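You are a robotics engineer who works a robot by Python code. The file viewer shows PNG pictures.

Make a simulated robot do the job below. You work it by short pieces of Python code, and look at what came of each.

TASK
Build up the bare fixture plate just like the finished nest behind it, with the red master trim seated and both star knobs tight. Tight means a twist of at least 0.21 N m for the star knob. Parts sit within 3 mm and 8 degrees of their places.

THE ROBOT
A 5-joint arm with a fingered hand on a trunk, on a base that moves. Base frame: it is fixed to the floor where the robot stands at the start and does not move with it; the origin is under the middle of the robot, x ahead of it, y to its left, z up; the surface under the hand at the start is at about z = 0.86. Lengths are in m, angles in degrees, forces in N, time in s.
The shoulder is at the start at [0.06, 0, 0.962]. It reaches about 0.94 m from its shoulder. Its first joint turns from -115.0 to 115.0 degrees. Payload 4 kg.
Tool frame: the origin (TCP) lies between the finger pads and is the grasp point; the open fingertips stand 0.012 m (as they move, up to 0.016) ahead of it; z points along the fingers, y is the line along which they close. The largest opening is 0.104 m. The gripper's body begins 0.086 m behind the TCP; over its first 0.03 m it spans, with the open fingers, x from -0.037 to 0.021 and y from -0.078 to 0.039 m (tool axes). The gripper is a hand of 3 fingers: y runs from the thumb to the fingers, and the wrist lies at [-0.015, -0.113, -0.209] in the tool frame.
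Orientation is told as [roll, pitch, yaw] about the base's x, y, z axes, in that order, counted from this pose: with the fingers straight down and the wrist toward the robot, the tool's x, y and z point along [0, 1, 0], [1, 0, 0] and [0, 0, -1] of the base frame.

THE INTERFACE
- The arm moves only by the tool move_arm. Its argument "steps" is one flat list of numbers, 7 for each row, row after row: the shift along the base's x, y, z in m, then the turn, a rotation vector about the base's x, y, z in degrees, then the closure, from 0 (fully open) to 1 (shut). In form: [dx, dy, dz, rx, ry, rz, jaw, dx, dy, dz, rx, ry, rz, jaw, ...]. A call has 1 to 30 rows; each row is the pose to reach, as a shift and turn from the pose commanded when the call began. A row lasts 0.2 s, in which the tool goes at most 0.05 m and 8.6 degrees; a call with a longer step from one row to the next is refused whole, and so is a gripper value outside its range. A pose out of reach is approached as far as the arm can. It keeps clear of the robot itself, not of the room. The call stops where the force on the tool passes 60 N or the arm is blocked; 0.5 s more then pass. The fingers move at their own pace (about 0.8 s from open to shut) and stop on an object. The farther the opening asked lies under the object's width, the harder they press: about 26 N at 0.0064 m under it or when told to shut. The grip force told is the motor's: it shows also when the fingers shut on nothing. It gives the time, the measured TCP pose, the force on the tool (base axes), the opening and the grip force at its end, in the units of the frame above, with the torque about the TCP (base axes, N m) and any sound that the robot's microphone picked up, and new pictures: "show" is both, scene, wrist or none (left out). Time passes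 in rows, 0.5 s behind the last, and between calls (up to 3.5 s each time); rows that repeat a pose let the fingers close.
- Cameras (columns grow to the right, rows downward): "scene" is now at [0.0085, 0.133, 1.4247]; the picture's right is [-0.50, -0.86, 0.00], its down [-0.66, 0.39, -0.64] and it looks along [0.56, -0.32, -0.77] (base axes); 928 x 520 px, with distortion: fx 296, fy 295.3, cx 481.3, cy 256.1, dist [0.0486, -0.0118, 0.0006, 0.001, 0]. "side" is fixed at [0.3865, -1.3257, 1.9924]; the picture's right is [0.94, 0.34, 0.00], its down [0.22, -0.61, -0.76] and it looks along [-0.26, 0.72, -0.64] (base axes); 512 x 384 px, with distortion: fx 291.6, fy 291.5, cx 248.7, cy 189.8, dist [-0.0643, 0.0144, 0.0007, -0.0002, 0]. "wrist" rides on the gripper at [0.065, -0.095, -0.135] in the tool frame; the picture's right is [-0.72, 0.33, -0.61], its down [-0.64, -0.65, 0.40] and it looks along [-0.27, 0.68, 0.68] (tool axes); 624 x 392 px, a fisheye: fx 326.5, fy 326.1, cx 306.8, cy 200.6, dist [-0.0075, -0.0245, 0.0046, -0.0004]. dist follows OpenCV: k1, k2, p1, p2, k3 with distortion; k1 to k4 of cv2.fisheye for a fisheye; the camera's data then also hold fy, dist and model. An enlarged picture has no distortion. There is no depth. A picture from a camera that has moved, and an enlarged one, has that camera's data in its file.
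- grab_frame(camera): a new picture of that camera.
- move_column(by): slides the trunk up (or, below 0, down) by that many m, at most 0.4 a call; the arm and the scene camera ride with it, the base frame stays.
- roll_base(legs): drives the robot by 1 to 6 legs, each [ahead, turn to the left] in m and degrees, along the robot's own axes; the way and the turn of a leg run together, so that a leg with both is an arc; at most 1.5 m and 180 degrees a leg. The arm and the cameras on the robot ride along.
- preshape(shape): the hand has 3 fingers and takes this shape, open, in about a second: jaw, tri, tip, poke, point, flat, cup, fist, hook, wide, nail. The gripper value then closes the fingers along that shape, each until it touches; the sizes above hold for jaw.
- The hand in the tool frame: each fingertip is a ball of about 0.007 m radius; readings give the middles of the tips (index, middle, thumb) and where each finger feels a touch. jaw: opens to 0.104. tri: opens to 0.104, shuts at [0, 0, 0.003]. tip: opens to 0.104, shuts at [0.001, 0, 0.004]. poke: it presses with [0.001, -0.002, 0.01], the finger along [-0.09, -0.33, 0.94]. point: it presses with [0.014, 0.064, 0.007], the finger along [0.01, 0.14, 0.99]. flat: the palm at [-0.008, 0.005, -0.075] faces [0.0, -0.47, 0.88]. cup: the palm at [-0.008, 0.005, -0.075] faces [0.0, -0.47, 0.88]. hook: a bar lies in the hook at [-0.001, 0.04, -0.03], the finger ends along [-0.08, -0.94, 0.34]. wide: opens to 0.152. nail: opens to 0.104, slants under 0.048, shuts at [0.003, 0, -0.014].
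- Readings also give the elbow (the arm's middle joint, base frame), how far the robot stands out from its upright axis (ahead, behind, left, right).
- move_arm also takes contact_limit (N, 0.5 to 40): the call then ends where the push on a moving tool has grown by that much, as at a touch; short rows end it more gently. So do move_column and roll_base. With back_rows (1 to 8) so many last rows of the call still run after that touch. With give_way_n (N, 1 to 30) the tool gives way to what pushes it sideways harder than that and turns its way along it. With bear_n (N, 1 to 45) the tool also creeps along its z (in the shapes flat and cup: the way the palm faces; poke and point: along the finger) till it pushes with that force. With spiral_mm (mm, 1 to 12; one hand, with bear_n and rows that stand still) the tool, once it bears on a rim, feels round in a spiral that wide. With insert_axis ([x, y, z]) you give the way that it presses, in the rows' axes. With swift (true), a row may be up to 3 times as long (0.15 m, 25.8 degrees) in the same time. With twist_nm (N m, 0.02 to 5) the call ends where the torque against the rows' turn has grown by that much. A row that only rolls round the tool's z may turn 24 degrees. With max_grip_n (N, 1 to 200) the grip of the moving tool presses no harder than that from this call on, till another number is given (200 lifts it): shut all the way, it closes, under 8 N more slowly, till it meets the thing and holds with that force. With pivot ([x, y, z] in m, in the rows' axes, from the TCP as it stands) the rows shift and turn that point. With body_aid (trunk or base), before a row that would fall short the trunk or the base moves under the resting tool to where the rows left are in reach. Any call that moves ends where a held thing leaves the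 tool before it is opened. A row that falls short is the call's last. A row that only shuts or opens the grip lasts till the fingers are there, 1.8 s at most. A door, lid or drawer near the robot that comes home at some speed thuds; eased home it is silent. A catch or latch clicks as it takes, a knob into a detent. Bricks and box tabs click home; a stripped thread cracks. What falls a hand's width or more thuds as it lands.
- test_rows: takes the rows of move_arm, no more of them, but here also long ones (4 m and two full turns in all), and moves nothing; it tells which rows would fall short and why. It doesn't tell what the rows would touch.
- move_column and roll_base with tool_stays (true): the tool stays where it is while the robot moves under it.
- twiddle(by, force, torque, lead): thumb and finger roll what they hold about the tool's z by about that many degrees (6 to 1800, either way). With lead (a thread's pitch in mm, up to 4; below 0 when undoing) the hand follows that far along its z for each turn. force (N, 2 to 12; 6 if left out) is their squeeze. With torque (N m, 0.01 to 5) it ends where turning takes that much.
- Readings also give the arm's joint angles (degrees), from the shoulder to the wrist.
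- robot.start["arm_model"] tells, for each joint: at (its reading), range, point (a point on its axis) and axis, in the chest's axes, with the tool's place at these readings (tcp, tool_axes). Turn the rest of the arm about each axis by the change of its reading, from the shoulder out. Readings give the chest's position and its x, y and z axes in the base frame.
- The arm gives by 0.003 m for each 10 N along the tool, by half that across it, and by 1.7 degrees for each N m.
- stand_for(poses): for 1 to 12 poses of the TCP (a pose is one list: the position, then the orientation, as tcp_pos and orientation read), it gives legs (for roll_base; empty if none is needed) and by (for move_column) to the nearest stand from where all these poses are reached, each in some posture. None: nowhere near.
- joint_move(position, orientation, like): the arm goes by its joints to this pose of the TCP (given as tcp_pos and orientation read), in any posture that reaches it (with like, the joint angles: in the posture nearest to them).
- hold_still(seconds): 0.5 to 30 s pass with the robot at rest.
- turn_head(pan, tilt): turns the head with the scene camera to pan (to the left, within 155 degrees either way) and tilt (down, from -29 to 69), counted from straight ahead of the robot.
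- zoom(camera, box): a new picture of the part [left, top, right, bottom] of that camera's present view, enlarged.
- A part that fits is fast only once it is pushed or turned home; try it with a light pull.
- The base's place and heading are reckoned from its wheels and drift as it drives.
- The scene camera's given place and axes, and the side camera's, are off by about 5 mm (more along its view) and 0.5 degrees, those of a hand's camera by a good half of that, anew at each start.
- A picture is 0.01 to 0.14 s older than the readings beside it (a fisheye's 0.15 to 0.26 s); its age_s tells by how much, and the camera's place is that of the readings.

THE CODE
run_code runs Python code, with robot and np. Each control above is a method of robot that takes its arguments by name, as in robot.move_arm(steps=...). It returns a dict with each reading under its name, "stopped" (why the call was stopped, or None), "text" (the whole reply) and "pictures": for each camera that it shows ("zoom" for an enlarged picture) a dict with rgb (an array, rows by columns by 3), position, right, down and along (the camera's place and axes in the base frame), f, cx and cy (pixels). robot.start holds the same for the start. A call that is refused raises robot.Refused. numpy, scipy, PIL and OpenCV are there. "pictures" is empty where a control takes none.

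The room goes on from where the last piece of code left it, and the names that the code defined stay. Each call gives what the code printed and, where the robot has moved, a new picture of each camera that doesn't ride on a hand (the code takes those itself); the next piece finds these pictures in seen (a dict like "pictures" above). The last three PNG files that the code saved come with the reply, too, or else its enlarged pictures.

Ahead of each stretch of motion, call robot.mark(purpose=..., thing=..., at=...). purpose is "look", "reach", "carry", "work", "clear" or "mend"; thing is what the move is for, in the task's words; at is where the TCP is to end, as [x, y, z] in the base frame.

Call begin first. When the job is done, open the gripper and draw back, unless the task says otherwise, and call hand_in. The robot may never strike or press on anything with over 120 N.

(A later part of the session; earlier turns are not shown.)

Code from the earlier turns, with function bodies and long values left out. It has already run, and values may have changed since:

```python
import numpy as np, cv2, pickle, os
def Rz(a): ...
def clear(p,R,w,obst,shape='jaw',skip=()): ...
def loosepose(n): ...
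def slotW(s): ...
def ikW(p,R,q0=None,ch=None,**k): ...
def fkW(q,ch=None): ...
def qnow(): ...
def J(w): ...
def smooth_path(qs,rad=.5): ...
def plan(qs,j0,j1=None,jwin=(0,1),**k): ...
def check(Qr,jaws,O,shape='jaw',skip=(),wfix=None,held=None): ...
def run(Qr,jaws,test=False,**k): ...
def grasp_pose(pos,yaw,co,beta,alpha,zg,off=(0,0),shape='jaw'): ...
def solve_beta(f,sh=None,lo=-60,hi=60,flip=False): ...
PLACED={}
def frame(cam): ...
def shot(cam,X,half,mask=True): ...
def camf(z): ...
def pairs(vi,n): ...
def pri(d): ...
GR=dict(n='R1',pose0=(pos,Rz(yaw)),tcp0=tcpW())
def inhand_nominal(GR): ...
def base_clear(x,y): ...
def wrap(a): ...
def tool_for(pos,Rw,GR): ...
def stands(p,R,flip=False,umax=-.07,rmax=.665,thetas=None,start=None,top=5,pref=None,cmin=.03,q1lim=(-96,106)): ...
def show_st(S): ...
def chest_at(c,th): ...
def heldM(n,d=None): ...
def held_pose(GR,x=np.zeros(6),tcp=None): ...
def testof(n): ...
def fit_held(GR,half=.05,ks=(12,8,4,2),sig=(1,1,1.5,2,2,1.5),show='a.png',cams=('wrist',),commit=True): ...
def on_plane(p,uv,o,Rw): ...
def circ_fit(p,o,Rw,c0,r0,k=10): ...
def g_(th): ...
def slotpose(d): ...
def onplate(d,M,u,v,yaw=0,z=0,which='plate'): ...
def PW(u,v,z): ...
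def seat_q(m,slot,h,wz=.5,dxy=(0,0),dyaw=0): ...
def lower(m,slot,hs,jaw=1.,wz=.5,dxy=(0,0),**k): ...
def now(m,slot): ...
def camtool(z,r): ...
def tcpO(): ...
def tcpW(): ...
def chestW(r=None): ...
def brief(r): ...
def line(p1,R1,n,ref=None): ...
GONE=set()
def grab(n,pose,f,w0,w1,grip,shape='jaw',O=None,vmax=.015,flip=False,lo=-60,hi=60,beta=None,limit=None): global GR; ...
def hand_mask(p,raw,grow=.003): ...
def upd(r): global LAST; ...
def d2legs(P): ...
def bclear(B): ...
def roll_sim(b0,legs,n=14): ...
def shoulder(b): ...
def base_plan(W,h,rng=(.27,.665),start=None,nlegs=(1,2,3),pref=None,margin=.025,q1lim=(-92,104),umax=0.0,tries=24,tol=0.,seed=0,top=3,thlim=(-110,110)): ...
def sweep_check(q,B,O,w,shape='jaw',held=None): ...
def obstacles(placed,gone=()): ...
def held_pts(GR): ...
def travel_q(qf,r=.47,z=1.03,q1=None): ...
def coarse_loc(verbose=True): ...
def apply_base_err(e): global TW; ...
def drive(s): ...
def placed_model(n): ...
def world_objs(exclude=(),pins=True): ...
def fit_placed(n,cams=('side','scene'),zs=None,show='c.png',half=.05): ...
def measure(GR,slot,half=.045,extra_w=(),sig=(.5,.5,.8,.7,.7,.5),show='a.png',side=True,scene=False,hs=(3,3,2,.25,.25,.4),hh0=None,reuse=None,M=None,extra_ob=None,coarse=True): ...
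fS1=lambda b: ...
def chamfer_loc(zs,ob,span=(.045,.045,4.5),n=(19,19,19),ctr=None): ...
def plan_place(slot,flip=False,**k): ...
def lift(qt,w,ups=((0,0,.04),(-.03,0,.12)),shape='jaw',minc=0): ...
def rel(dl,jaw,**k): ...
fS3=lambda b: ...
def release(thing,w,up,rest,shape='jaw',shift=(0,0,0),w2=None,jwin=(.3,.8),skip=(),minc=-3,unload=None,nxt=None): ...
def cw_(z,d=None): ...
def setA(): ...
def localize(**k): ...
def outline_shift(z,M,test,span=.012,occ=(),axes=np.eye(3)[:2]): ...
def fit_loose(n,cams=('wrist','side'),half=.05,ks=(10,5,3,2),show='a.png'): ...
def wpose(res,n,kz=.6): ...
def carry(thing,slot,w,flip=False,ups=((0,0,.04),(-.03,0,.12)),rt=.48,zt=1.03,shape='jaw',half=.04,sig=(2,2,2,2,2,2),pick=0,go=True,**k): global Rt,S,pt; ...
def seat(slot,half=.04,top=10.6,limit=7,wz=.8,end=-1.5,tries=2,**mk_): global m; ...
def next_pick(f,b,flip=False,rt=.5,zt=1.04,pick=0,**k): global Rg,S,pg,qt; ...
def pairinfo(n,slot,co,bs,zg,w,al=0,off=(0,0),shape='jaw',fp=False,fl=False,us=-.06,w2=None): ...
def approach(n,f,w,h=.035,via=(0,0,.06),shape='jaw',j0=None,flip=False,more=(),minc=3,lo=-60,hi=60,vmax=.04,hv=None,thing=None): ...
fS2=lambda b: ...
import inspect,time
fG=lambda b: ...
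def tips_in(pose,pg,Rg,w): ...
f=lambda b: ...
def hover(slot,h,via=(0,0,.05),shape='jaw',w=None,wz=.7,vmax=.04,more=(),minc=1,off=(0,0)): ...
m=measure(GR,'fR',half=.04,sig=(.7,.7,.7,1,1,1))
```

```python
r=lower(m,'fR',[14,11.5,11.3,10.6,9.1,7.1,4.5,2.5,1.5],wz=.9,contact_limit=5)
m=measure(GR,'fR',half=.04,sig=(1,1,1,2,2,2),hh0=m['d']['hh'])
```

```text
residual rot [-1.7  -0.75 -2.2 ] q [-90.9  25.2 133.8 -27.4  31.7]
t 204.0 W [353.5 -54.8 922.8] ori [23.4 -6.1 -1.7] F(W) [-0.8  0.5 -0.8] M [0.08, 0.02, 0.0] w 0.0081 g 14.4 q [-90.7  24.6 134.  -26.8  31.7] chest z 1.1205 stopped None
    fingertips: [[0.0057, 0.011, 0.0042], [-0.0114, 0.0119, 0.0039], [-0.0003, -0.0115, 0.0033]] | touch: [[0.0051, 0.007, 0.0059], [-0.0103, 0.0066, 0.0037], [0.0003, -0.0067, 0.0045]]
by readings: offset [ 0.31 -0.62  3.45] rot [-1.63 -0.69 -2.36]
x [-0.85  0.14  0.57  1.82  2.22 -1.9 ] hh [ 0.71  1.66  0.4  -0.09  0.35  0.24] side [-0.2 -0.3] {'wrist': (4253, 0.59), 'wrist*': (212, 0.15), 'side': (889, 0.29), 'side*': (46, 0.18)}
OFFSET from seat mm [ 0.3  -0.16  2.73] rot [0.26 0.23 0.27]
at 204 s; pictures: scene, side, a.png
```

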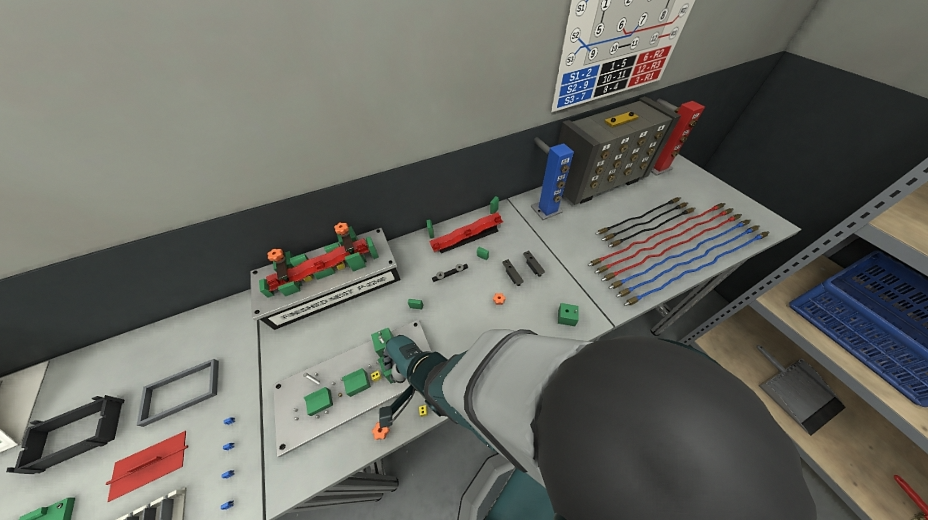

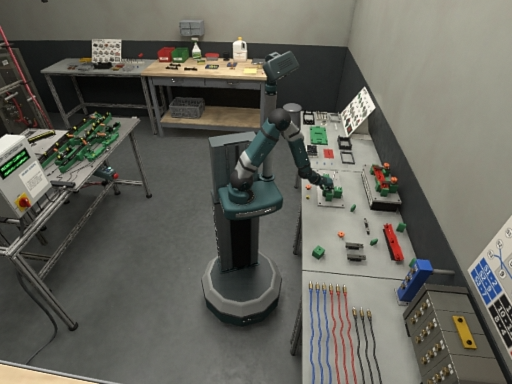

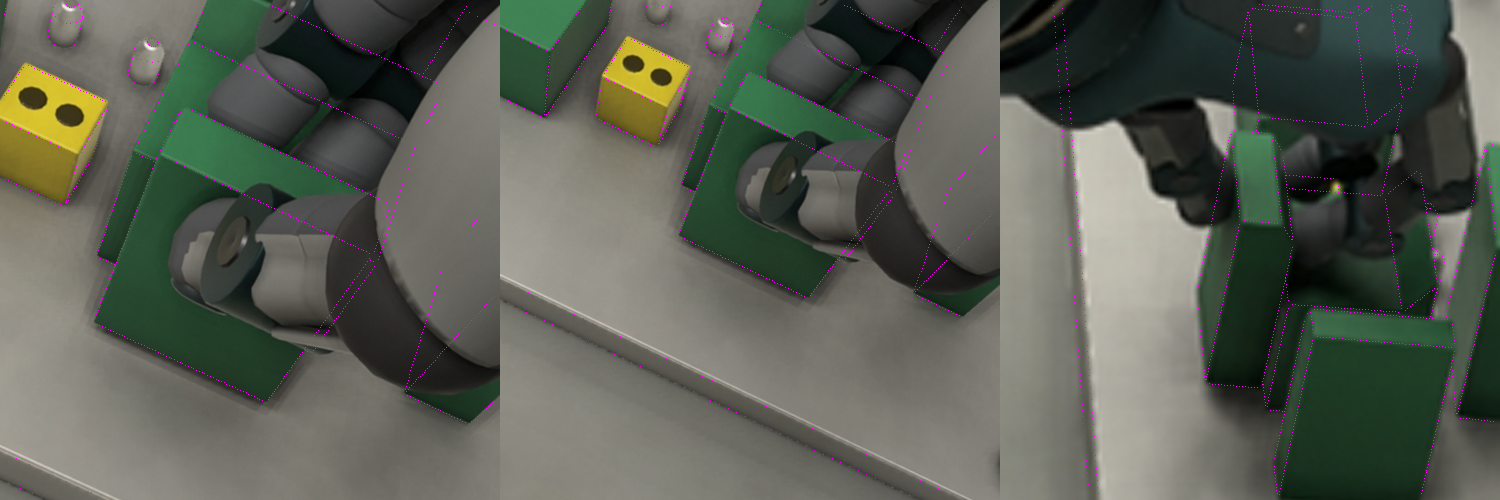

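```python
PLACED['G1']='fR'
p,R=tcpW()
for w in (.012,.018,.022): print(w,clear(p,R,w,obstacles(PLACED,GONE),'jaw'))
pairinfo('G2','eL',0,(-50,-45,-40,-35,-30,-25),.025,.020)
fG=lambda b:grasp_pose(*loosepose('G2'),0,b,0,.025)
try: print(solve_beta(fG))
except Exception as e: print(e)
```

```text
0.012 [(np.float64(2.1), 'S1'), (np.float64(16.7), 'G3'), (np.float64(24.9), 'R1'), (np.float64(29.7), 'studR')]
0.018 [(np.float64(2.5), 'S1'), (np.float64(16.8), 'G3'), (np.float64(23.1), 'R1'), (np.float64(28.1), 'studR')]
0.022 [(np.float64(2.7), 'S1'), (np.float64(16.9), 'G3'), (np.float64(21.9), 'R1'), (np.float64(27.0), 'studR')]
G2 eL b -50 | az 11.1 v -0.31 r 0.389 table:10 plate:21.1 bar:41.3 | az -45.2 v 0.54 r 0.386 S2:-1.8 pin_eL:9.2 plate:10
G2 eL b -45 | az 8.8 v -0.28 r 0.392 table:10.6 plate:22.1 bar:42.9 | az -47.5 v 0.58 r 0.420 S2:-1 pin_eL:9.4 plate:10.6
G2 eL b -40 | az 6.1 v -0.25 r 0.397 table:11.2 plate:22.8 bar:44.3 | az -50.3 v 0.63 r 0.464 S2:-0.2 pin_eL:9.7 plate:11.2
G2 eL b -35 | az 2.9 v -0.22 r 0.404 table:11.9 plate:23.4 bar:45.7 | az -53.4 v 0.69 r 0.521 S2:0.6 pin_eL:10 plate:11.9
G2 eL b -30 | az -0.8 v -0.18 r 0.412 table:12.6 plate:24.1 bar:47.2 | az -57.2 v 0.77 r 0.600 S2:1.1 pin_eL:10.3 plate:12.6
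G2 eL b -25 | az -5.1 v -0.14 r 0.422 table:13.3 plate:24.4 bar:48.5 | az -61.4 v 0.90 r 0.714 S2:1.7 pin_eL:10.7 plate:13.3
-44.416517266160646
at 204 s; pictures: none, as the robot has not moved
```

```python
print(heldM('G2')[0][:5].round(4))
ps,ys=slotW('eL'); O=obstacles(PLACED,GONE|{'G2'})
for b in (-44,-35,-28):
  for al in (0,8,15,-8):
    o=[]
    for zg in (.020,.022,.024,.026):
        p,R=grasp_pose(ps,ys,0,b,al,zg); c=clear(p,R,.0136,O,'jaw'); c2=clear(p,R,.018,O,'jaw'); o.append('zg%.0f %s:%.1f/%.1f'%(zg*1e3,c[0][1],c[0][0],c2[0][0]))
    print(b,al,o,tips_in((ps,ys),*grasp_pose(ps,ys,0,b,al,.022),.0136)[:,2])
```

```text
[[-0.0068 -0.0169  0.    ]
 [ 0.0068 -0.0169  0.    ]
 [ 0.0068 -0.0169  0.0259]
 [ 0.0032 -0.0169  0.0317]
 [-0.0068 -0.0169  0.0317]]
-44 0 ['zg20 S2:-1.9/-3.7', 'zg22 S2:-0.8/-2.3', 'zg24 S2:0.5/-0.8', 'zg26 S2:2.1/0.5'] [26.6 15.2 22.8]
-44 8 ['zg20 S2:0.7/-0.8', 'zg22 S2:1.8/0.3', 'zg24 S2:3.0/1.4', 'zg26 S2:4.2/2.6'] [28.  16.6 21.5]
-44 15 ['zg20 S2:3.2/1.4', 'zg22 S2:3.9/2.3', 'zg24 S2:4.9/3.1', 'zg26 S2:5.7/4.0'] [29.2 17.8 20.3]
-44 -8 ['zg20 S2:-5.3/-5.9', 'zg22 S2:-3.5/-5.0', 'zg24 S2:-2.0/-3.4', 'zg26 S2:-0.4/-1.5'] [25.3 13.8 24.2]
-35 0 ['zg20 S2:-0.5/-1.8', 'zg22 S2:1.0/-0.7', 'zg24 S2:2.2/0.6', 'zg26 S2:3.5/1.9'] [25.8 16.3 22.7]
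-35 8 ['zg20 S2:2.2/0.5', 'zg22 S2:3.2/1.7', 'zg24 S2:4.3/2.5', 'zg26 S2:5.2/3.7'] [27.3 17.9 21.2]
-35 15 ['zg20 S2:4.1/2.4', 'zg22 S2:4.9/3.1', 'zg24 S2:5.7/3.9', 'zg26 S2:6.4/4.7'] [28.7 19.2 19.8]
-35 -8 ['zg20 S2:-3.1/-4.8', 'zg22 S2:-1.8/-3.1', 'zg24 S2:-0.2/-1.7', 'zg26 S2:1.4/-0.3'] [24.2 14.7 24.3]
-28 0 ['zg20 S2:0.9/-0.9', 'zg22 S2:1.9/0.3', 'zg24 S2:3.2/1.6', 'zg26 S2:4.4/2.7'] [25.  17.3 22.6]
-28 8 ['zg20 S2:3.1/1.5', 'zg22 S2:4.1/2.3', 'zg24 S2:5.0/3.3', 'zg26 S2:6.1/4.2'] [26.7 19.  20.9]
-28 15 ['zg20 S2:4.7/3.0', 'zg22 S2:5.5/3.7', 'zg24 S2:6.2/4.3', 'zg26 S2:6.9/5.3'] [28.2 20.4 19.5]
-28 -8 ['zg20 S2:-2.0/-3.3', 'zg22 S2:-0.4/-2.0', 'zg24 S2:1.0/-0.7', 'zg26 S2:2.4/0.9'] [23.3 15.6 24.3]
at 204 s; pictures: none, as the robot has not moved
```

```python
fG=lambda b:grasp_pose(*loosepose('G2'),0,b,0,.0215)
b=solve_beta(fG); pg,Rg=fG(b)
qa=ikW(pg+[-.03,0,.11],Rg,q0=qnow())[0]; print(b,qa.round(1),qnow().round(1),ikW(pg,Rg,q0=qnow())[0].round(1))
p,R=tcpW(); q2=ikW(p+[.02,-.01,.085],R,q0=qnow())[0]
Qr,js=plan([ikW(p+[0,0,.04],R,q0=qnow())[0],q2,qa,ikW(pg+[0,0,.03],Rg,q0=qnow())[0]],J(.021),J(.032)); check(Qr[1:],js[1:],obstacles(PLACED,GONE-{'G1'}),'jaw',skip=('G1',))
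for q,j in zip(Qr,js): print((fkW(q)[0]*1e3).round(), clear(*fkW(q),.03,obstacles(PLACED,GONE),'jaw')[:2])
```

```text
-44.416517266160646 [-76.3  24.7 122.8 -22.7  58.7] [-90.7  24.6 134.  -26.8  31.7] [-75.9  43.7 114.6 -33.5  58.4]
rows 11 min clearance (np.float64(16.4), 'G2', 10)  q end [-75.9  39.2 115.8 -30.2  58.4]
[353. -55. 933.] [(np.float64(13.0), 'S1'), (np.float64(22.5), 'G3')]
[354. -55. 956.] [(np.float64(31.5), 'S1'), (np.float64(33.6), 'R1')]
[365. -61. 989.] [(np.float64(41.6), 'studR'), (np.float64(53.8), 'R1')]
[ 387.  -73. 1006.] [(np.float64(49.9), 'studR'), (np.float64(66.9), 'R1')]
[ 407.  -86. 1004.] [(np.float64(53.3), 'studR'), (np.float64(66.8), 'R1')]
[ 425. -101. 1002.] [(np.float64(53.4), 'studR'), (np.float64(66.3), 'R1')]
[ 444. -117. 1000.] [(np.float64(58.9), 'studR'), (np.float64(69.4), 'R1')]
[ 463. -135.  997.] [(np.float64(70.9), 'studR'), (np.float64(75.0), 'R1')]
[ 485. -151.  979.] [(np.float64(68.4), 'G2'), (np.float64(73.3), 'R1')]
[ 499. -154.  947.] [(np.float64(37.7), 'G2'), (np.float64(66.0), 'R1')]
[ 508. -154.  925.] [(np.float64(19.8), 'G2'), (np.float64(46.4), 'table')]
[ 511. -154.  916.] [(np.float64(15.5), 'G2'), (np.float64(37.2), 'table')]
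at 204 s; pictures: none, as the robot has not moved
```

```python
r=release('tall front guide',.021,(0,0,.04),[q2],w2=.032,jwin=(.4,.9),skip=('G1',))
print(r['text'].split('\n')[-1])
r=approach('G2',fG,.032,h=.03,via=(-.03,0,.075),thing='short end stop')
fit_placed('G1',show='b.png')
res,zs=fit_loose('G2')
```

```text
rows 4 min clearance (np.float64(29.9), 'S1', 0)  q end [-89.   12.9 130.4 -11.5  30.6]
t 206.2 W [ 372.4  -65.6 1007.3] ori [22.4 -6.6 -2.5] F(W) [0.3 0.3 0.1] M [-0.02, -0.02, -0.01] w 0.0292 g 0.1 q [-88.9  12.7 130.7 -11.8  30.5] chest z 1.1205 stopped None
    fingertips: [[0.0061, 0.0228, 0.0036], [-0.0113, 0.0225, 0.0046], [0.0006, -0.0221, 0.003]]
head pan, tilt: [40.1, 52.1]
rows 10 min clearance (np.float64(16.4), 'G2', 9)  q end [-75.9  39.2 115.8 -30.2  58.5]
beta -44.4 q [-75.9  43.7 114.6 -33.5  58.5] at grasp [(np.float64(7.1), 'table'), (np.float64(16.6), 'plate'), (np.float64(38.0), 'bar'), (np.float64(38.5), 'W1')]
t 208.6 W [ 512.  -152.9  915.9] ori [ 44.3  -0.1 -34.3] F(W) [ 0.1  0.4 -0.5] M [0.0, 0.03, 0.02] w 0.0307 g 0.0 q [-75.9  39.  115.5 -29.8  58.2] chest z 1.1205 stopped None
    fingertips: [[0.0061, 0.0228, 0.0036], [-0.0113, 0.0225, 0.0046], [0.0001, -0.0243, 0.0031]]
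G1 in fR du,dv,dyaw,dz [ 0.34 -0.04 -0.67 -0.8 ] sd [0.38 0.14 0.19 0.96] {'scene': (109, 0.17)}
wrist [ 510.68 -155.87  -32.21    0.09] delta [-1.43 -3.15  2.19] {(0, 'G2'): (13, 0.21)}
side [ 511.34 -152.16  -29.81    0.  ] delta [-0.76  0.56  4.59] {(0, 'G2'): (17, 0.1)}
at 209 s; pictures: scene, side, b.png, a.png
```

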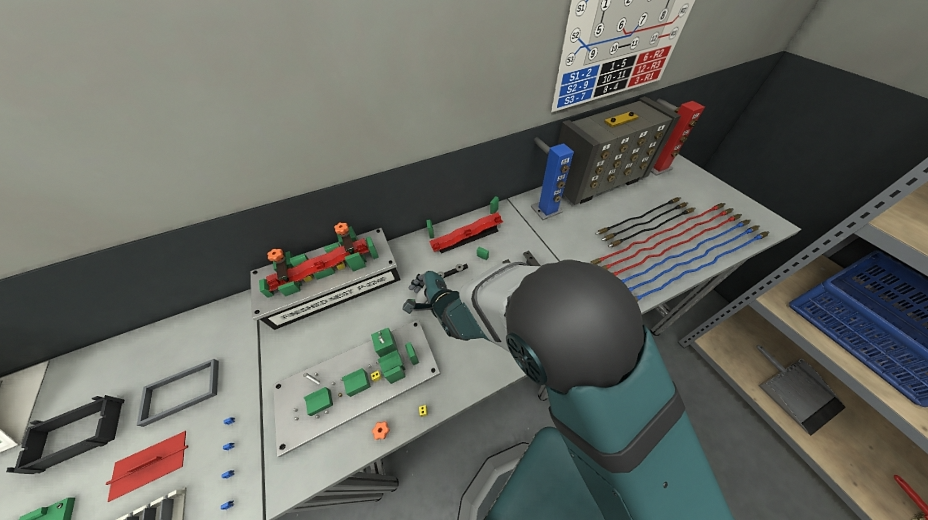

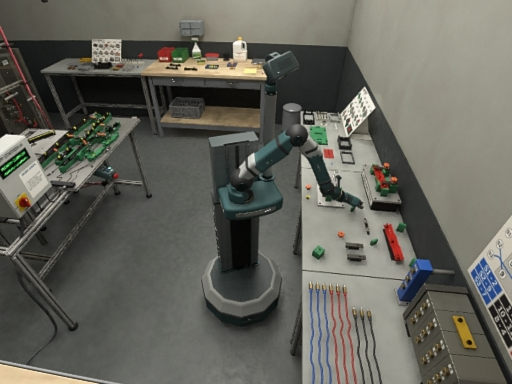

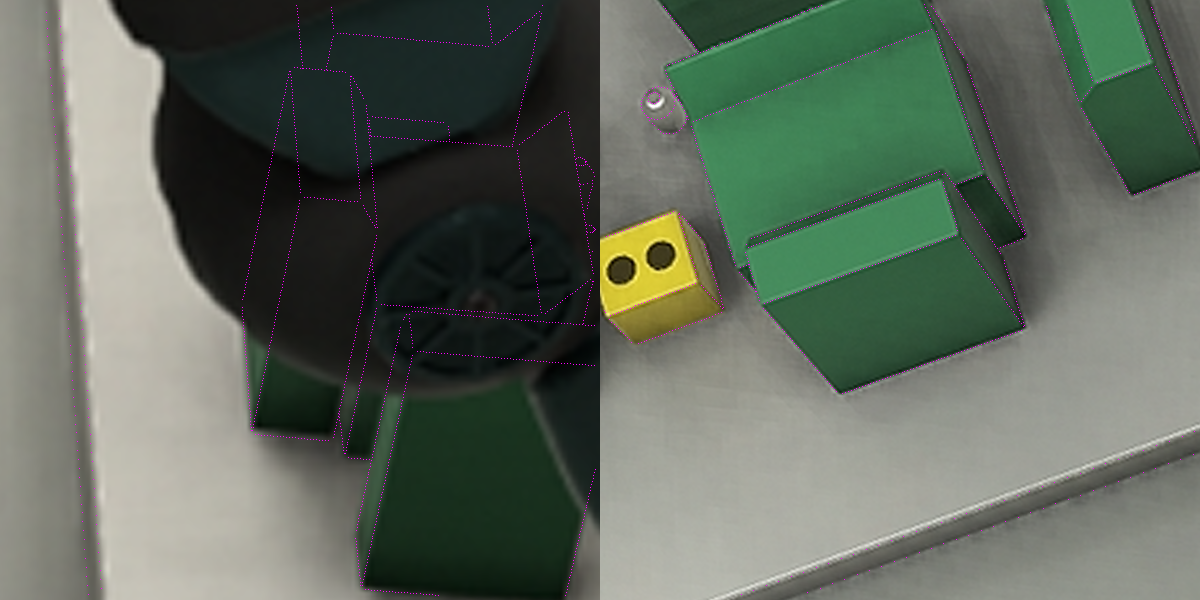

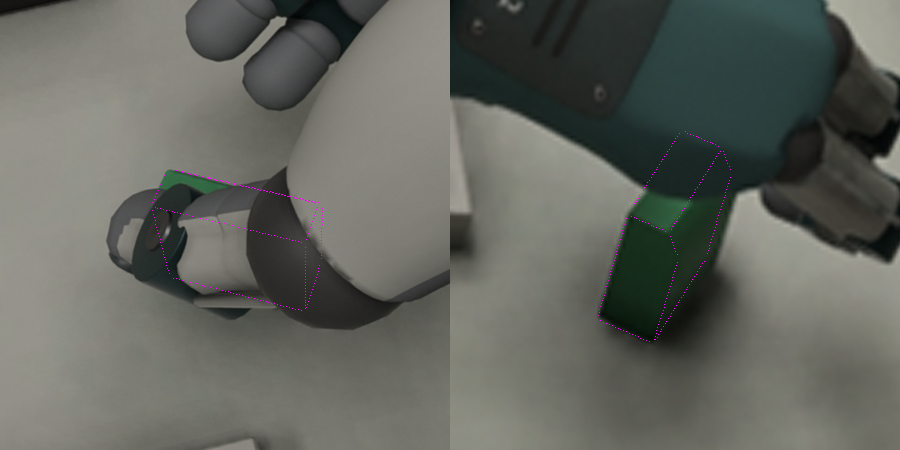

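```python
pose=(np.array([.5111,-.1550,loosepose('G2')[0][2]]),-34.2)
f=lambda b:grasp_pose(*pose,0,b,0,.0215)
r=grab('G2',pose,f,.032,.026,14)
x=fit_held(GR,half=.04,ks=(16,8,4,2),sig=(2,2,2,2,2,2),commit=False)
```

```text
beta -43.7 q [-75.7  43.4 114.6 -32.7  57.8] [-0. -0. -0.]
t 211.2 W [ 508.7 -158.5  886.1] ori [ 43.8   0.  -34.4] F(W) [0.3 0.6 0.6] M [0.02, -0.03, 0.0] w 0.0099 g 9.9 q [-75.6  43.  115.1 -32.9  58. ] chest z 1.1205 stopped None
    mean force: [0.87, -0.33, 0.9] | fingertips: [[0.0064, 0.0112, 0.0042], [-0.0107, 0.0129, 0.0039], [-0.0007, -0.0122, 0.003]] | touch: [[0.005, 0.0067, 0.0055], [-0.011, 0.0073, 0.003], [0.0007, -0.0073, 0.0029]]
err [-1.42 -2.06  0.44] [ 0.14 -0.07 -0.22]
in-hand change [-1.43  1.27 -0.17  3.49  0.19  1.97] [0.1  0.23 0.33 0.11 0.16 0.19] {(0, 'G2'): (128, 0.16)}
at 211 s; pictures: scene, side, a.png
```

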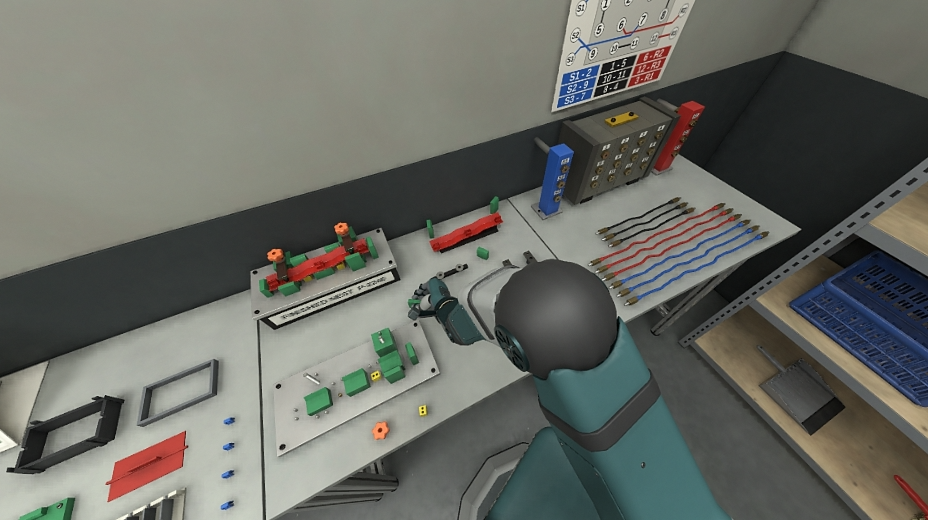

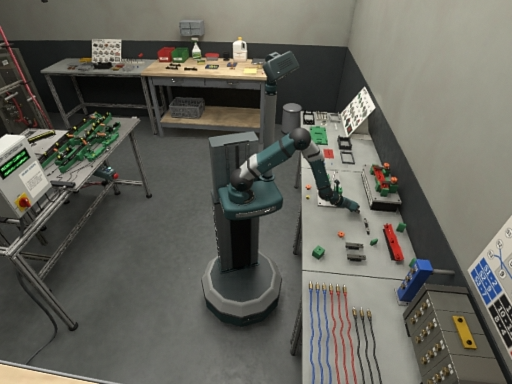

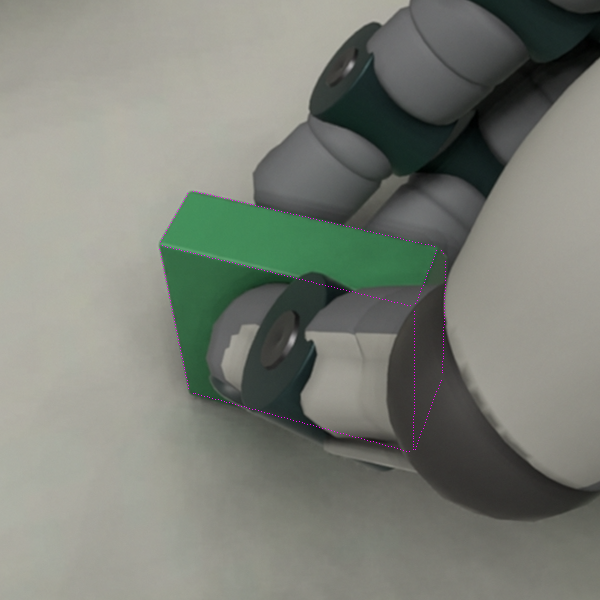

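```python
x=fit_held(GR,half=.04,ks=(16,8,4,2),sig=(2,2,2,2,2,2))
carry('short end stop','eL',.014,rng=(.36,.63),pref=lambda b,r:.3*abs(b[2]+90),nlegs=(1,2,3),margin=.02,umax=0.,q1lim=(-88,100),rt=.45,ups=((0,0,.05),(-.03,0,.13)))
```

```text
in-hand change [-1.43  1.27 -0.17  3.49  0.19  1.97] [0.1  0.23 0.33 0.11 0.16 0.19] {(0, 'G2'): (128, 0.15)}
0 cost 1.68 legs [[-0.29, -32.325], [-0.639, -0.564]] end [  -0.038    0.687 -100.301] r 0.441 q1 -49 clear 0.030
1 cost 1.76 legs [[-1.076, -42.588]] end [  -0.141    0.824 -110.   ] r 0.621 q1 -59 clear 0.138
2 cost 1.79 legs [[-0.181, -23.366], [-0.301, -10.423], [-0.443, 0.063]] end [  -0.034    0.683 -101.138] r 0.437 q1 -50 clear 0.030
final q [-49.2  43.7 112.  -33.3  54.7]
sweep clearance (np.float64(93.2), 'held-leftstuff') tcp u 0.15..0.33 v -0.39..0.30 z 1.030
rows 12 min clearance (np.float64(42.0), 'table', 0) LIMIT q end [-49.2   2.7 149.1 -29.4  54.7]
Traceback (most recent call last):
  File "code106", line 2, in <module>
    carry('short end stop','eL',.014,rng=(.36,.63),pref=lambda b,r:.3*abs(b[2]+90),nlegs=(1,2,3),margin=.02,umax=0.,q1lim=(-88,100),rt=.45,ups=((0,0,.05),(-.03,0,.13)))
    ~~~~~^^^^^^^^^^^^^^^^^^^^^^^^^^^^^^^^^^^^^^^^^^^^^^^^^^^^^^^^^^^^^^^^^^^^^^^^^^^^^^^^^^^^^^^^^^^^^^^^^^^^^^^^^^^^^^^^^^^^^^^^^^^^^^^^^^^^^^^^^^^^^^^^^^^^^^^^^^^^^^^
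  File "code76", line 7, in carry
    Qr,js=plan([*qs,qt],1.); c,lim=check(Qr[1:],js[1:],obstacles(PLACED,GONE),shape,wfix=w,held=held_pts(GR)); assert c>3 and not lim
                                                                                                                      ^^^^^^^^^^^^^^^
AssertionError
at 211 s; pictures: a.png
```

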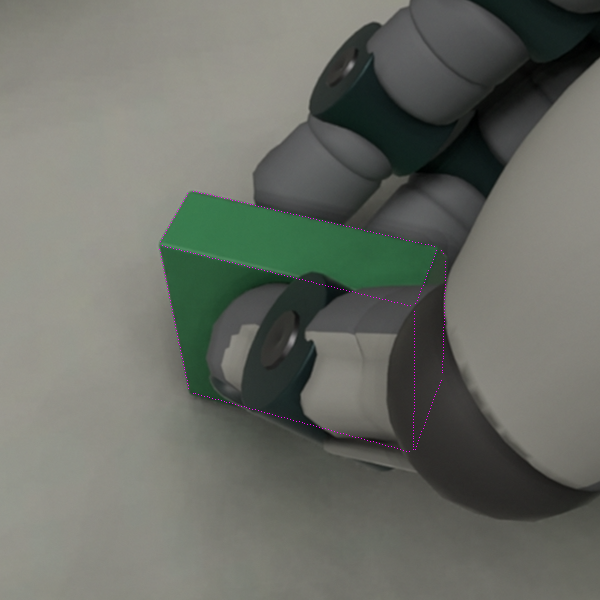

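```python
carry('short end stop','eL',.014,rng=(.36,.63),pref=lambda b,r:.3*abs(b[2]+90),nlegs=(2,),margin=.02,umax=0.,q1lim=(-88,100),rt=.53,ups=((0,0,.05),(-.03,0,.13)))
```

```text
0 cost 1.68 legs [[-0.291, -32.348], [-0.638, -0.653]] end [  -0.037    0.686 -100.413] r 0.441 q1 -49 clear 0.030
1 cost 3.79 legs [[-0.384, 148.678], [0.873, -32.418]] end [-0.037  0.519 48.848] r 0.360 q1 100 clear 0.044
final q [-49.3  43.7 112.1 -33.4  54.7]
sweep clearance (np.float64(99.6), 'held-leftstuff') tcp u 0.21..0.40 v -0.42..0.24 z 1.030
rows 12 min clearance (np.float64(41.2), 'table', 0)  q end [-49.3  13.  134.6 -25.3  54.7]
t 214.2 W [ 422.7 -411.6 1029. ] ori [ 43.7  -3.6 -59. ] F(W) [-0.1  0.7  0.3] M [0.01, 0.0, -0.01] w 0.0103 g 10.1 q [-49.3  13.3 134.1 -24.9  55. ] chest z 1.1205 stopped None
    fingertips: [[0.0064, 0.0112, 0.0042], [-0.0102, 0.0122, 0.0031], [0.001, -0.0129, 0.0031]] | touch: [[0.0043, 0.006, 0.005], [-0.0096, 0.0066, 0.0037], [-0.0004, -0.0071, 0.003]]
in-hand change [-0.29  0.19  0.84  1.62 -3.02  0.05] [0.11 0.23 0.33 0.1  0.16 0.19] {(0, 'G2'): (132, 0.1)}
0 cost 1.68 legs [[-0.293, -32.434], [-0.635, -0.55]] end [  -0.038    0.685 -100.394] r 0.433 q1 -49 clear 0.030
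t 219.4 stopped None planned [  -0.038    0.685 -100.394] odo [  -0.031    0.662 -100.956]
    ['touch: [[0.0038, 0.0073, 0.0048], [-0.0107, 0.0057, 0.0031], [-0.0002, -0.0069, 0.0028]]']
base [  -0.035    0.673 -100.698] odometry error [-3.68 11.31  0.26] chamfer 0.53 n 2771 med 0.33
at slot q [-50.4  43.5 115.5 -39.6  56.8] pos err 0.0 rot [ 0.15 -0.19  0.39]
at 219 s; pictures: scene, side, a.png, b.png
```

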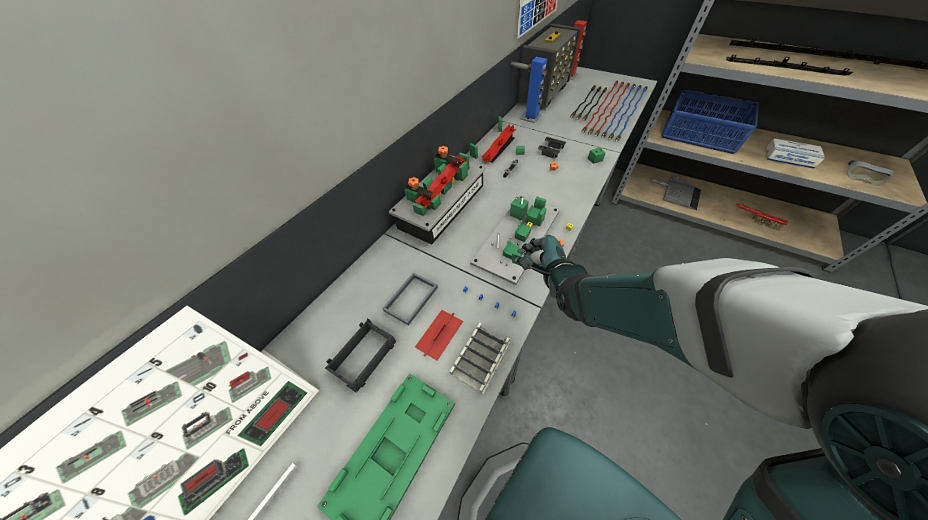

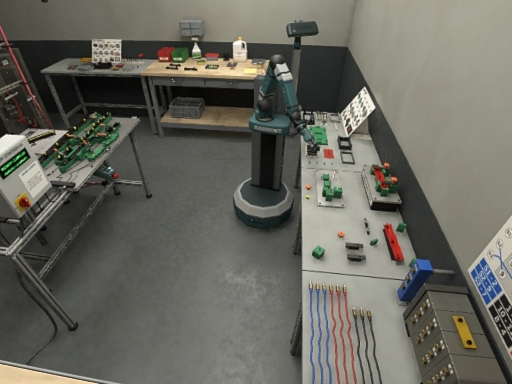

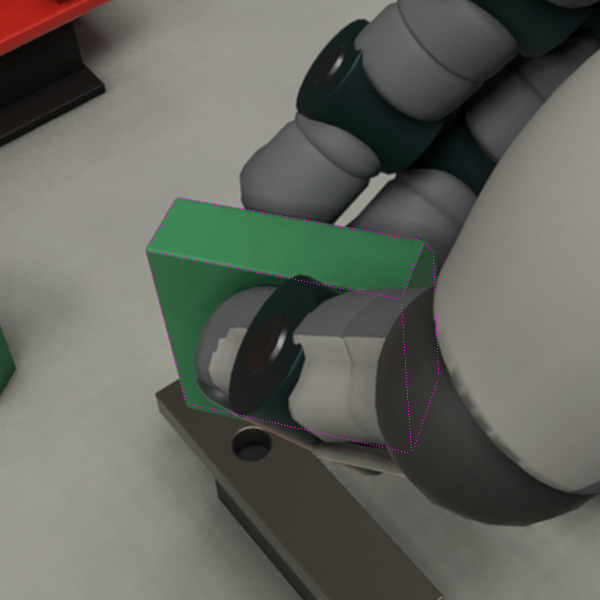

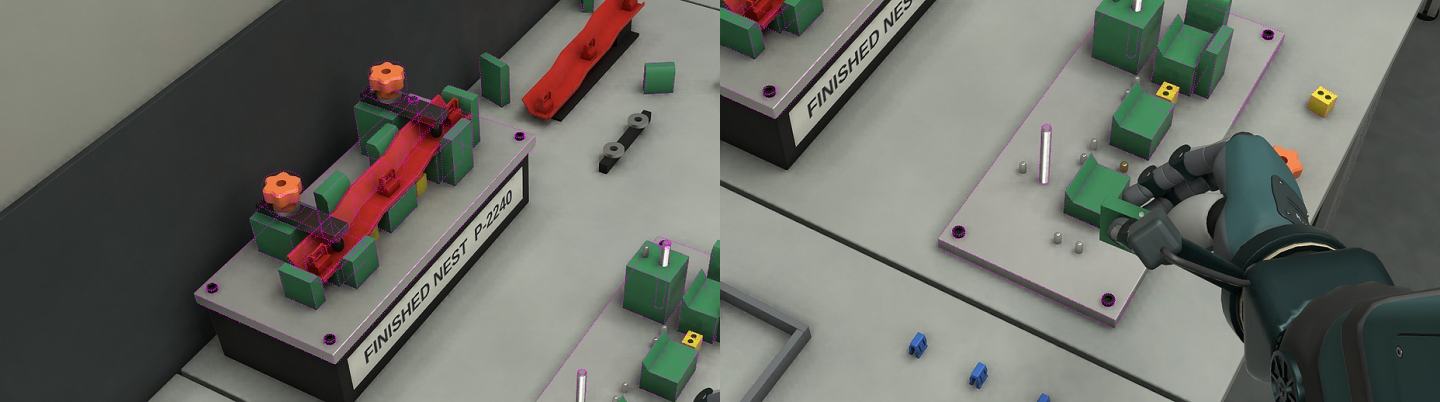

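```python
x=fit_held(GR,half=.04,ks=(16,8,4,2),sig=(2,2,2,3,3,3))
ps,ys=slotW('eL'); pt,Rt=tool_for(ps,Rz(ys),GR); q,e,rr=ikW(pt,Rt,tool=GR['t'],q0=qnow()); print(q.round(1),rr.round(2))
for h in (0,.002,.004): print(h,clear(pt+[0,0,h],Rt,.0125,obstacles(PLACED,GONE),'jaw'))
```

```text
in-hand change [ 0.38  0.11  0.57 -0.58 -1.49  1.79] [0.12 0.24 0.35 0.11 0.22 0.21] {(0, 'G2'): (131, 0.14)}
[-50.4  44.  116.  -42.1  56.2] [-0.4   0.49 -1.1 ]
0 [(np.float64(2.5), 'S2'), (np.float64(5.4), 'pin_eL'), (np.float64(10.4), 'plate'), (np.float64(15.5), 'pin_fL')]
0.002 [(np.float64(4.0), 'S2'), (np.float64(6.6), 'pin_eL'), (np.float64(12.4), 'plate'), (np.float64(16.9), 'pin_fL')]
0.004 [(np.float64(5.2), 'S2'), (np.float64(8.0), 'pin_eL'), (np.float64(14.4), 'plate'), (np.float64(18.5), 'pin_fL')]
at 219 s; pictures: a.png
```

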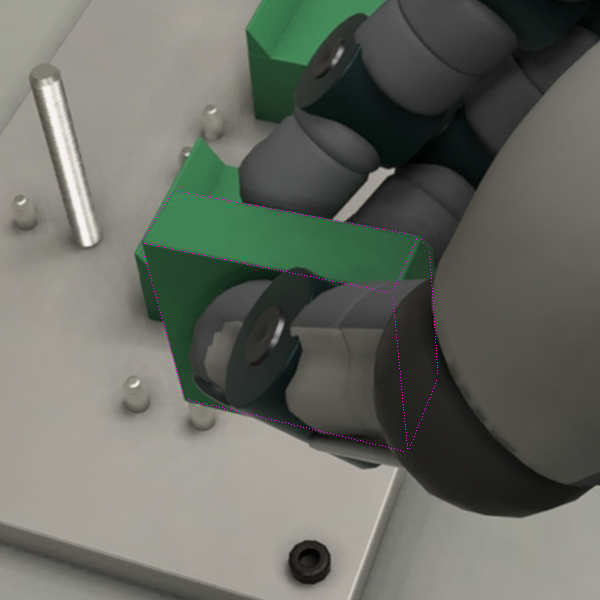

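```python
r=hover('eL',.016,via=(0,.005,.05),w=.014)
x=fit_held(GR,half=.04,ks=(16,8,4,2),sig=(1,1,1,2,2,2),show=None)
m=measure(GR,'eL',half=.04,sig=(.5,.5,.6,.8,.8,.8))
```

```text
residual rot [-0.23  0.28 -1.26]
rows 7 min clearance (np.float64(8.9), 'held-pin_eL', 6)  q end [-50.4  41.6 116.8 -40.5  56.5]
t 221.3 W [379.2 156.7 917. ] ori [ 47.8  -6.3 -92.5] F(W) [ 0.3 -1.2 -0.1] M [0.03, 0.02, -0.01] w 0.0088 g 10.1 q [-50.5  41.7 116.7 -40.6  56.4] chest z 1.1189 stopped None
    mean force: [0.25, -0.09, -0.23] | fingertips: [[0.006, 0.0106, 0.0036], [-0.0115, 0.0125, 0.0038], [0.001, -0.0129, 0.0031]] | touch: [[0.0049, 0.0063, 0.0056], [-0.0122, 0.0054, 0.0044], [0.0, -0.0073, 0.0023]]
in-hand change [-0.52 -0.42 -0.39  1.25  0.9   0.31] [0.06 0.11 0.16 0.08 0.12 0.12] {(0, 'G2'): (131, 0.16)}
Traceback (most recent call last):
  File "code109", line 2, in <module>
    x=fit_held(GR,half=.04,ks=(16,8,4,2),sig=(1,1,1,2,2,2),show=None)
ValueError: unknown file extension:
at 221 s; pictures: scene, side, 713_zoom.png
```

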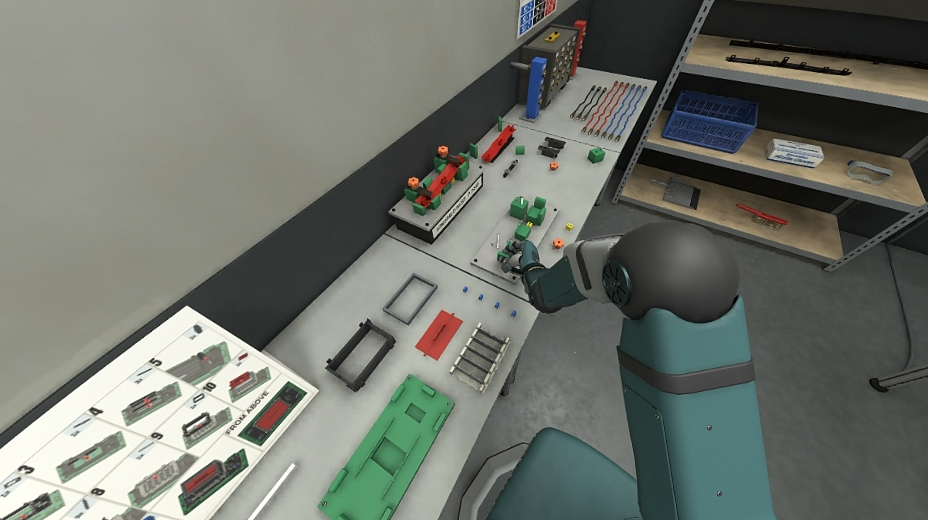

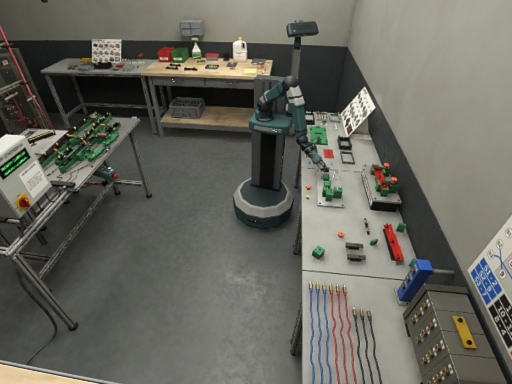

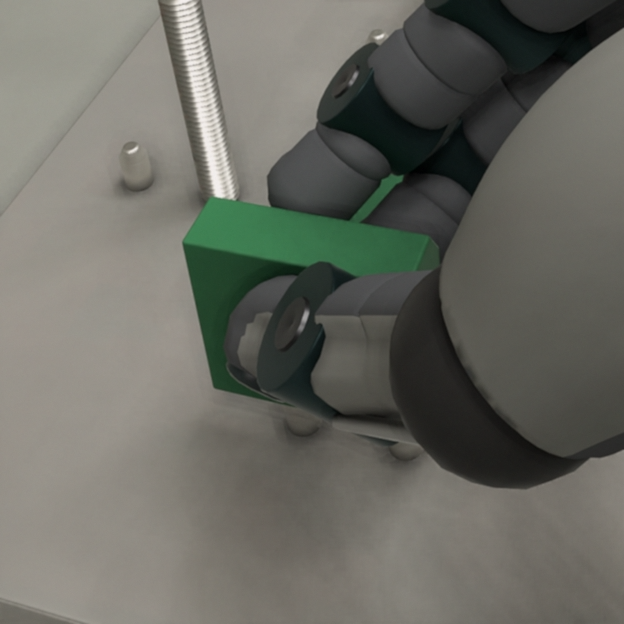

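```python
x=fit_held(GR,half=.04,ks=(16,8,4,2),sig=(1,1,1,2,2,2),show='b.png')
m=measure(GR,'eL',half=.04,sig=(.5,.5,.6,.8,.8,.8))
print(seat_q(m,'eL',11,.9,(0,0))[2])
```

```text
in-hand change [-0.52 -0.41 -0.38  1.26  0.89  0.31] [0.06 0.11 0.16 0.08 0.12 0.12] {(0, 'G2'): (131, 0.17)}
x [ 0.09 -0.15 -0.24  0.    0.09 -0.07] hh [ 1.94  0.46 -1.16  0.06  0.02  0.23] side [-0.09 -0.18] {'wrist': (2011, 0.63), 'wrist*': (261, 0.14), 'side': (893, 0.3), 'side*': (14, 1.83)}
OFFSET from seat mm [ 2.22  1.83 16.11] rot [ 0.68 -0.61  0.04]
[ 0.0489 -0.0599  0.1651]
at 221 s; pictures: b.png, a.png
```

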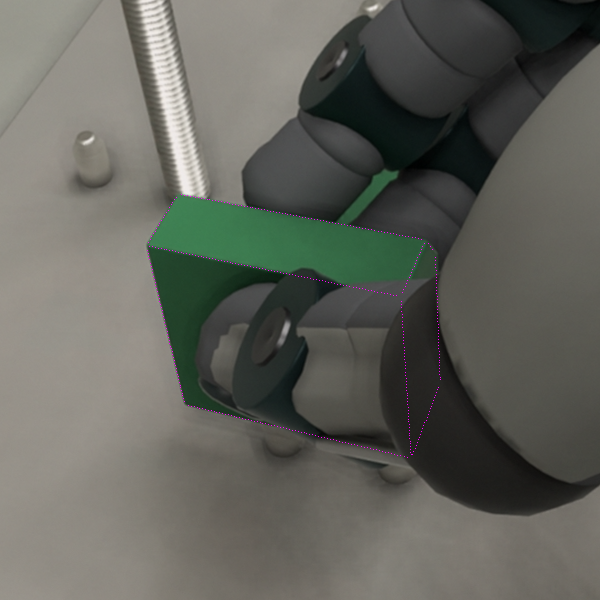

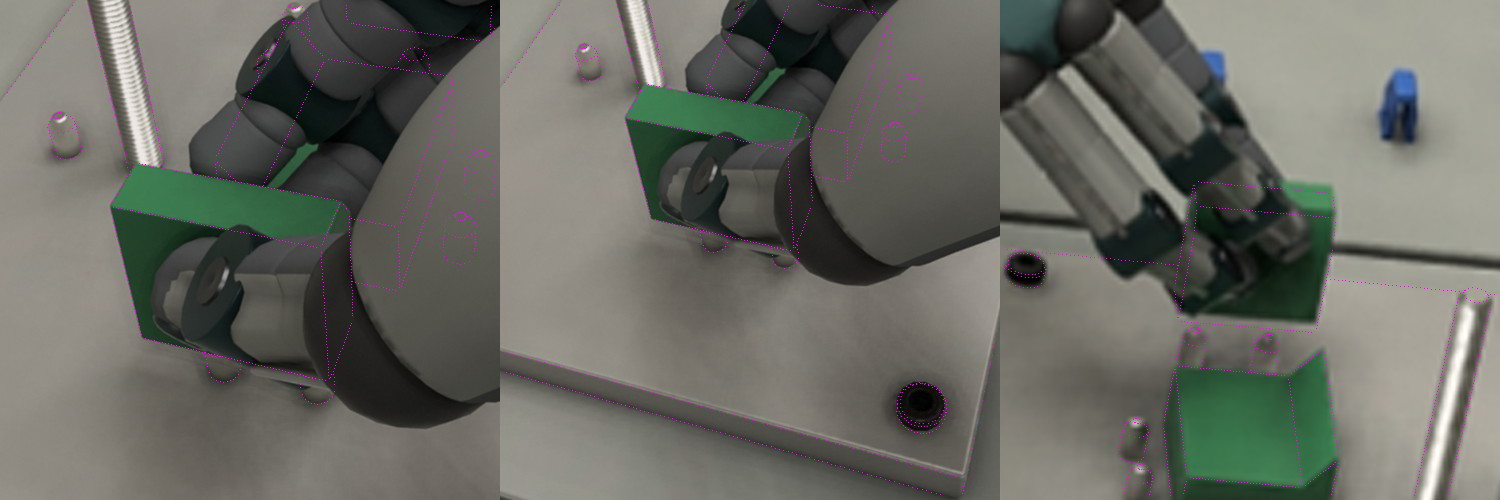

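```python
m=measure(GR,'eL',half=.04,sig=(2,2,2,1.2,1.2,1.2),hh0=m['d']['hh'],scene=True)
m=measure(GR,'eL',half=.04,sig=(2,2,2,1.2,1.2,1.2),hh0=m['d']['hh'],scene=True)
```

```text
x [ 0.07 -0.14 -0.2  -0.03  0.01  0.01] hh [ 1.93  0.46 -1.14  0.06  0.02  0.23] side [-0.12 -0.27] {'wrist': (2011, 0.63), 'wrist*': (260, 0.13), 'side': (882, 0.32), 'side*': (14, 1.52), 'scene': (625, 0.28), 'scene*': (24, 0.51)}
OFFSET from seat mm [ 2.12  1.99 16.3 ] rot [ 0.66 -0.62  0.01]
x [ 0.01 -0.03 -0.04 -0.01  0.01 -0.  ] hh [ 1.93  0.47 -1.14  0.07  0.02  0.24] side [-0.12 -0.27] {'wrist': (2014, 0.65), 'wrist*': (260, 0.13), 'side': (881, 0.32), 'side*': (14, 1.5), 'scene': (626, 0.27), 'scene*': (24, 0.52)}
OFFSET from seat mm [ 2.09  2.02 16.34] rot [ 0.65 -0.63  0.01]
at 221 s; pictures: a.png
```

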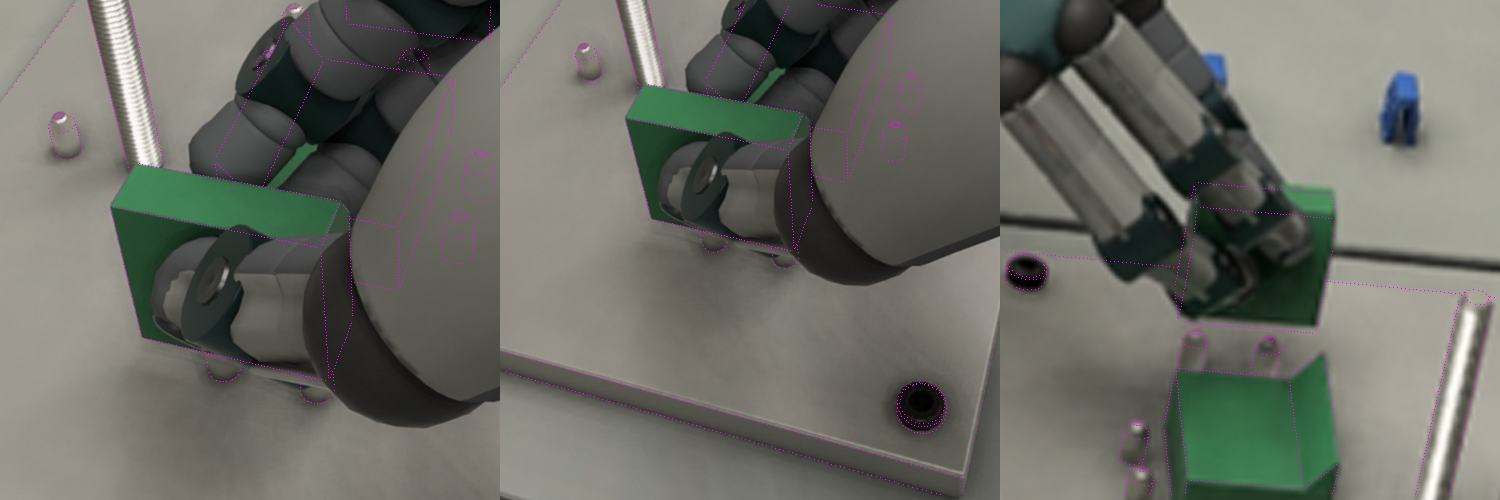

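```python
z=shot('wrist',tcpW()[0],.04); cwz=cw_(z); ps,ys=slotW('eL'); X=ps+m['e']/1e3+[0,0,.015]
ray=cwz['position']-X; ray/=np.linalg.norm(ray); sd=cw_(shot('side',X,.05)); up=-sd['down']
k=1.4/(ray@up); print(ray.round(2),up.round(2),(k*ray).round(2))
dxy=-(k*ray)[:2]
import inspect
print(seat_q(m,'eL',11,.9,(0,0))[0],seat_q(m,'eL',11,.9,(1,0))[0])
a=fkW(seat_q(m,'eL',11,.9,(0,0))[0])[0]; b=fkW(seat_q(m,'eL',11,.9,(1,0))[0])[0]; print((b-a)*1e3)
```

```text
[-0.31  0.6   0.74] [-0.07  0.64  0.77] [-0.44  0.87  1.06]
[-50.2187  42.2724 116.4917 -41.0624  55.4292] [-50.288   42.3285 116.3542 -40.9808  55.4586]
[ 0.9897 -0.0109 -0.0009]
at 221 s; pictures: 747_zoom.png, 748_zoom.png
```

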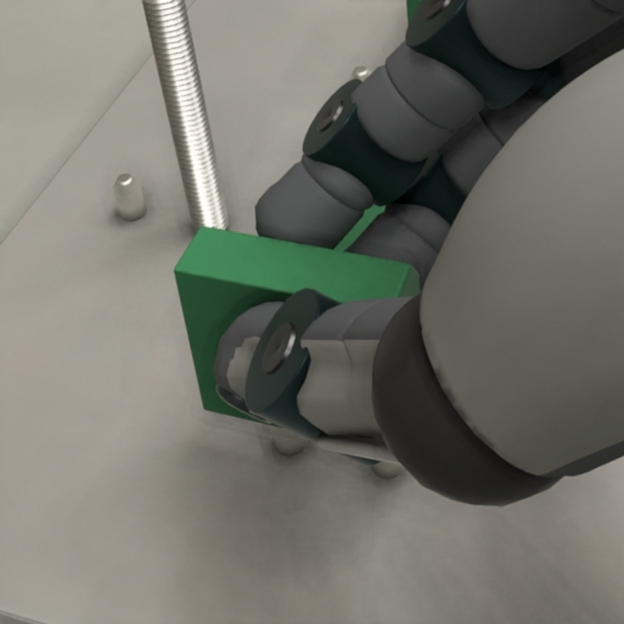

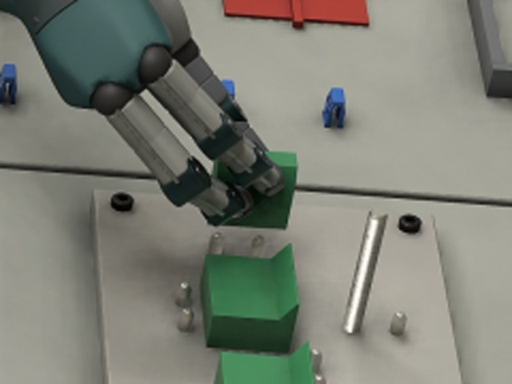

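```python
r=lower(m,'eL',[14,11,10.5,10,8.5,6.5,3.5,1,0,-.5],wz=.9,dxy=(.35,-.7),contact_limit=5)
m=measure(GR,'eL',half=.04,sig=(1,1,1,2,2,2),hh0=m['d']['hh'])
```

```text
residual rot [ 0.04 -0.05  0.13] q [-50.2  44.1 115.8 -42.2  55.4]
t 224.5 W [377.5 154.5 900.3] ori [ 47.5  -6.6 -92.4] F(W) [ 0.4 -1.7  0.4] M [-0.06, 0.01, -0.01] w 0.0103 g 12.2 q [-50.4  44.1 115.9 -42.2  55.9] chest z 1.1189 stopped None
    fingertips: [[0.006, 0.0106, 0.0036], [-0.0111, 0.0117, 0.0038], [-0.0004, -0.0117, 0.0016]] | touch: [[0.0038, 0.0061, 0.0051], [-0.0111, 0.0064, 0.0027], [0.0003, -0.0082, 0.0026]]
by readings: offset [ 0.24 -0.33 -0.41] rot [ 0.37 -0.31  0.07]
x [ 0.07 -0.03 -0.39 -1.27 -0.52 -1.13] hh [2.35 1.01 0.35 0.05 0.11 0.23] side [-0.1 -0.2] {'wrist': (2287, 0.62), 'wrist*': (284, 0.15), 'side': (849, 0.31), 'side*': (8, 0.88)}
OFFSET from seat mm [ 0.13 -0.5   1.39] rot [-1.31  0.34 -0.16]
Traceback (most recent call last):
  File "code113", line 2, in <module>
    m=measure(GR,'eL',half=.04,sig=(1,1,1,2,2,2),hh0=m['d']['hh'])
  File "code18", line 24, in sq
    u=proj(z,z['position']+ray(q,g)).reshape(size,size,2).astype(np.float32)
                           ~~~^^^^^
TypeError: 'numpy.ndarray' object is not callable
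at 225 s; pictures: scene, side, 757_zoom.png, 759_zoom.png, 760_zoom.png
```

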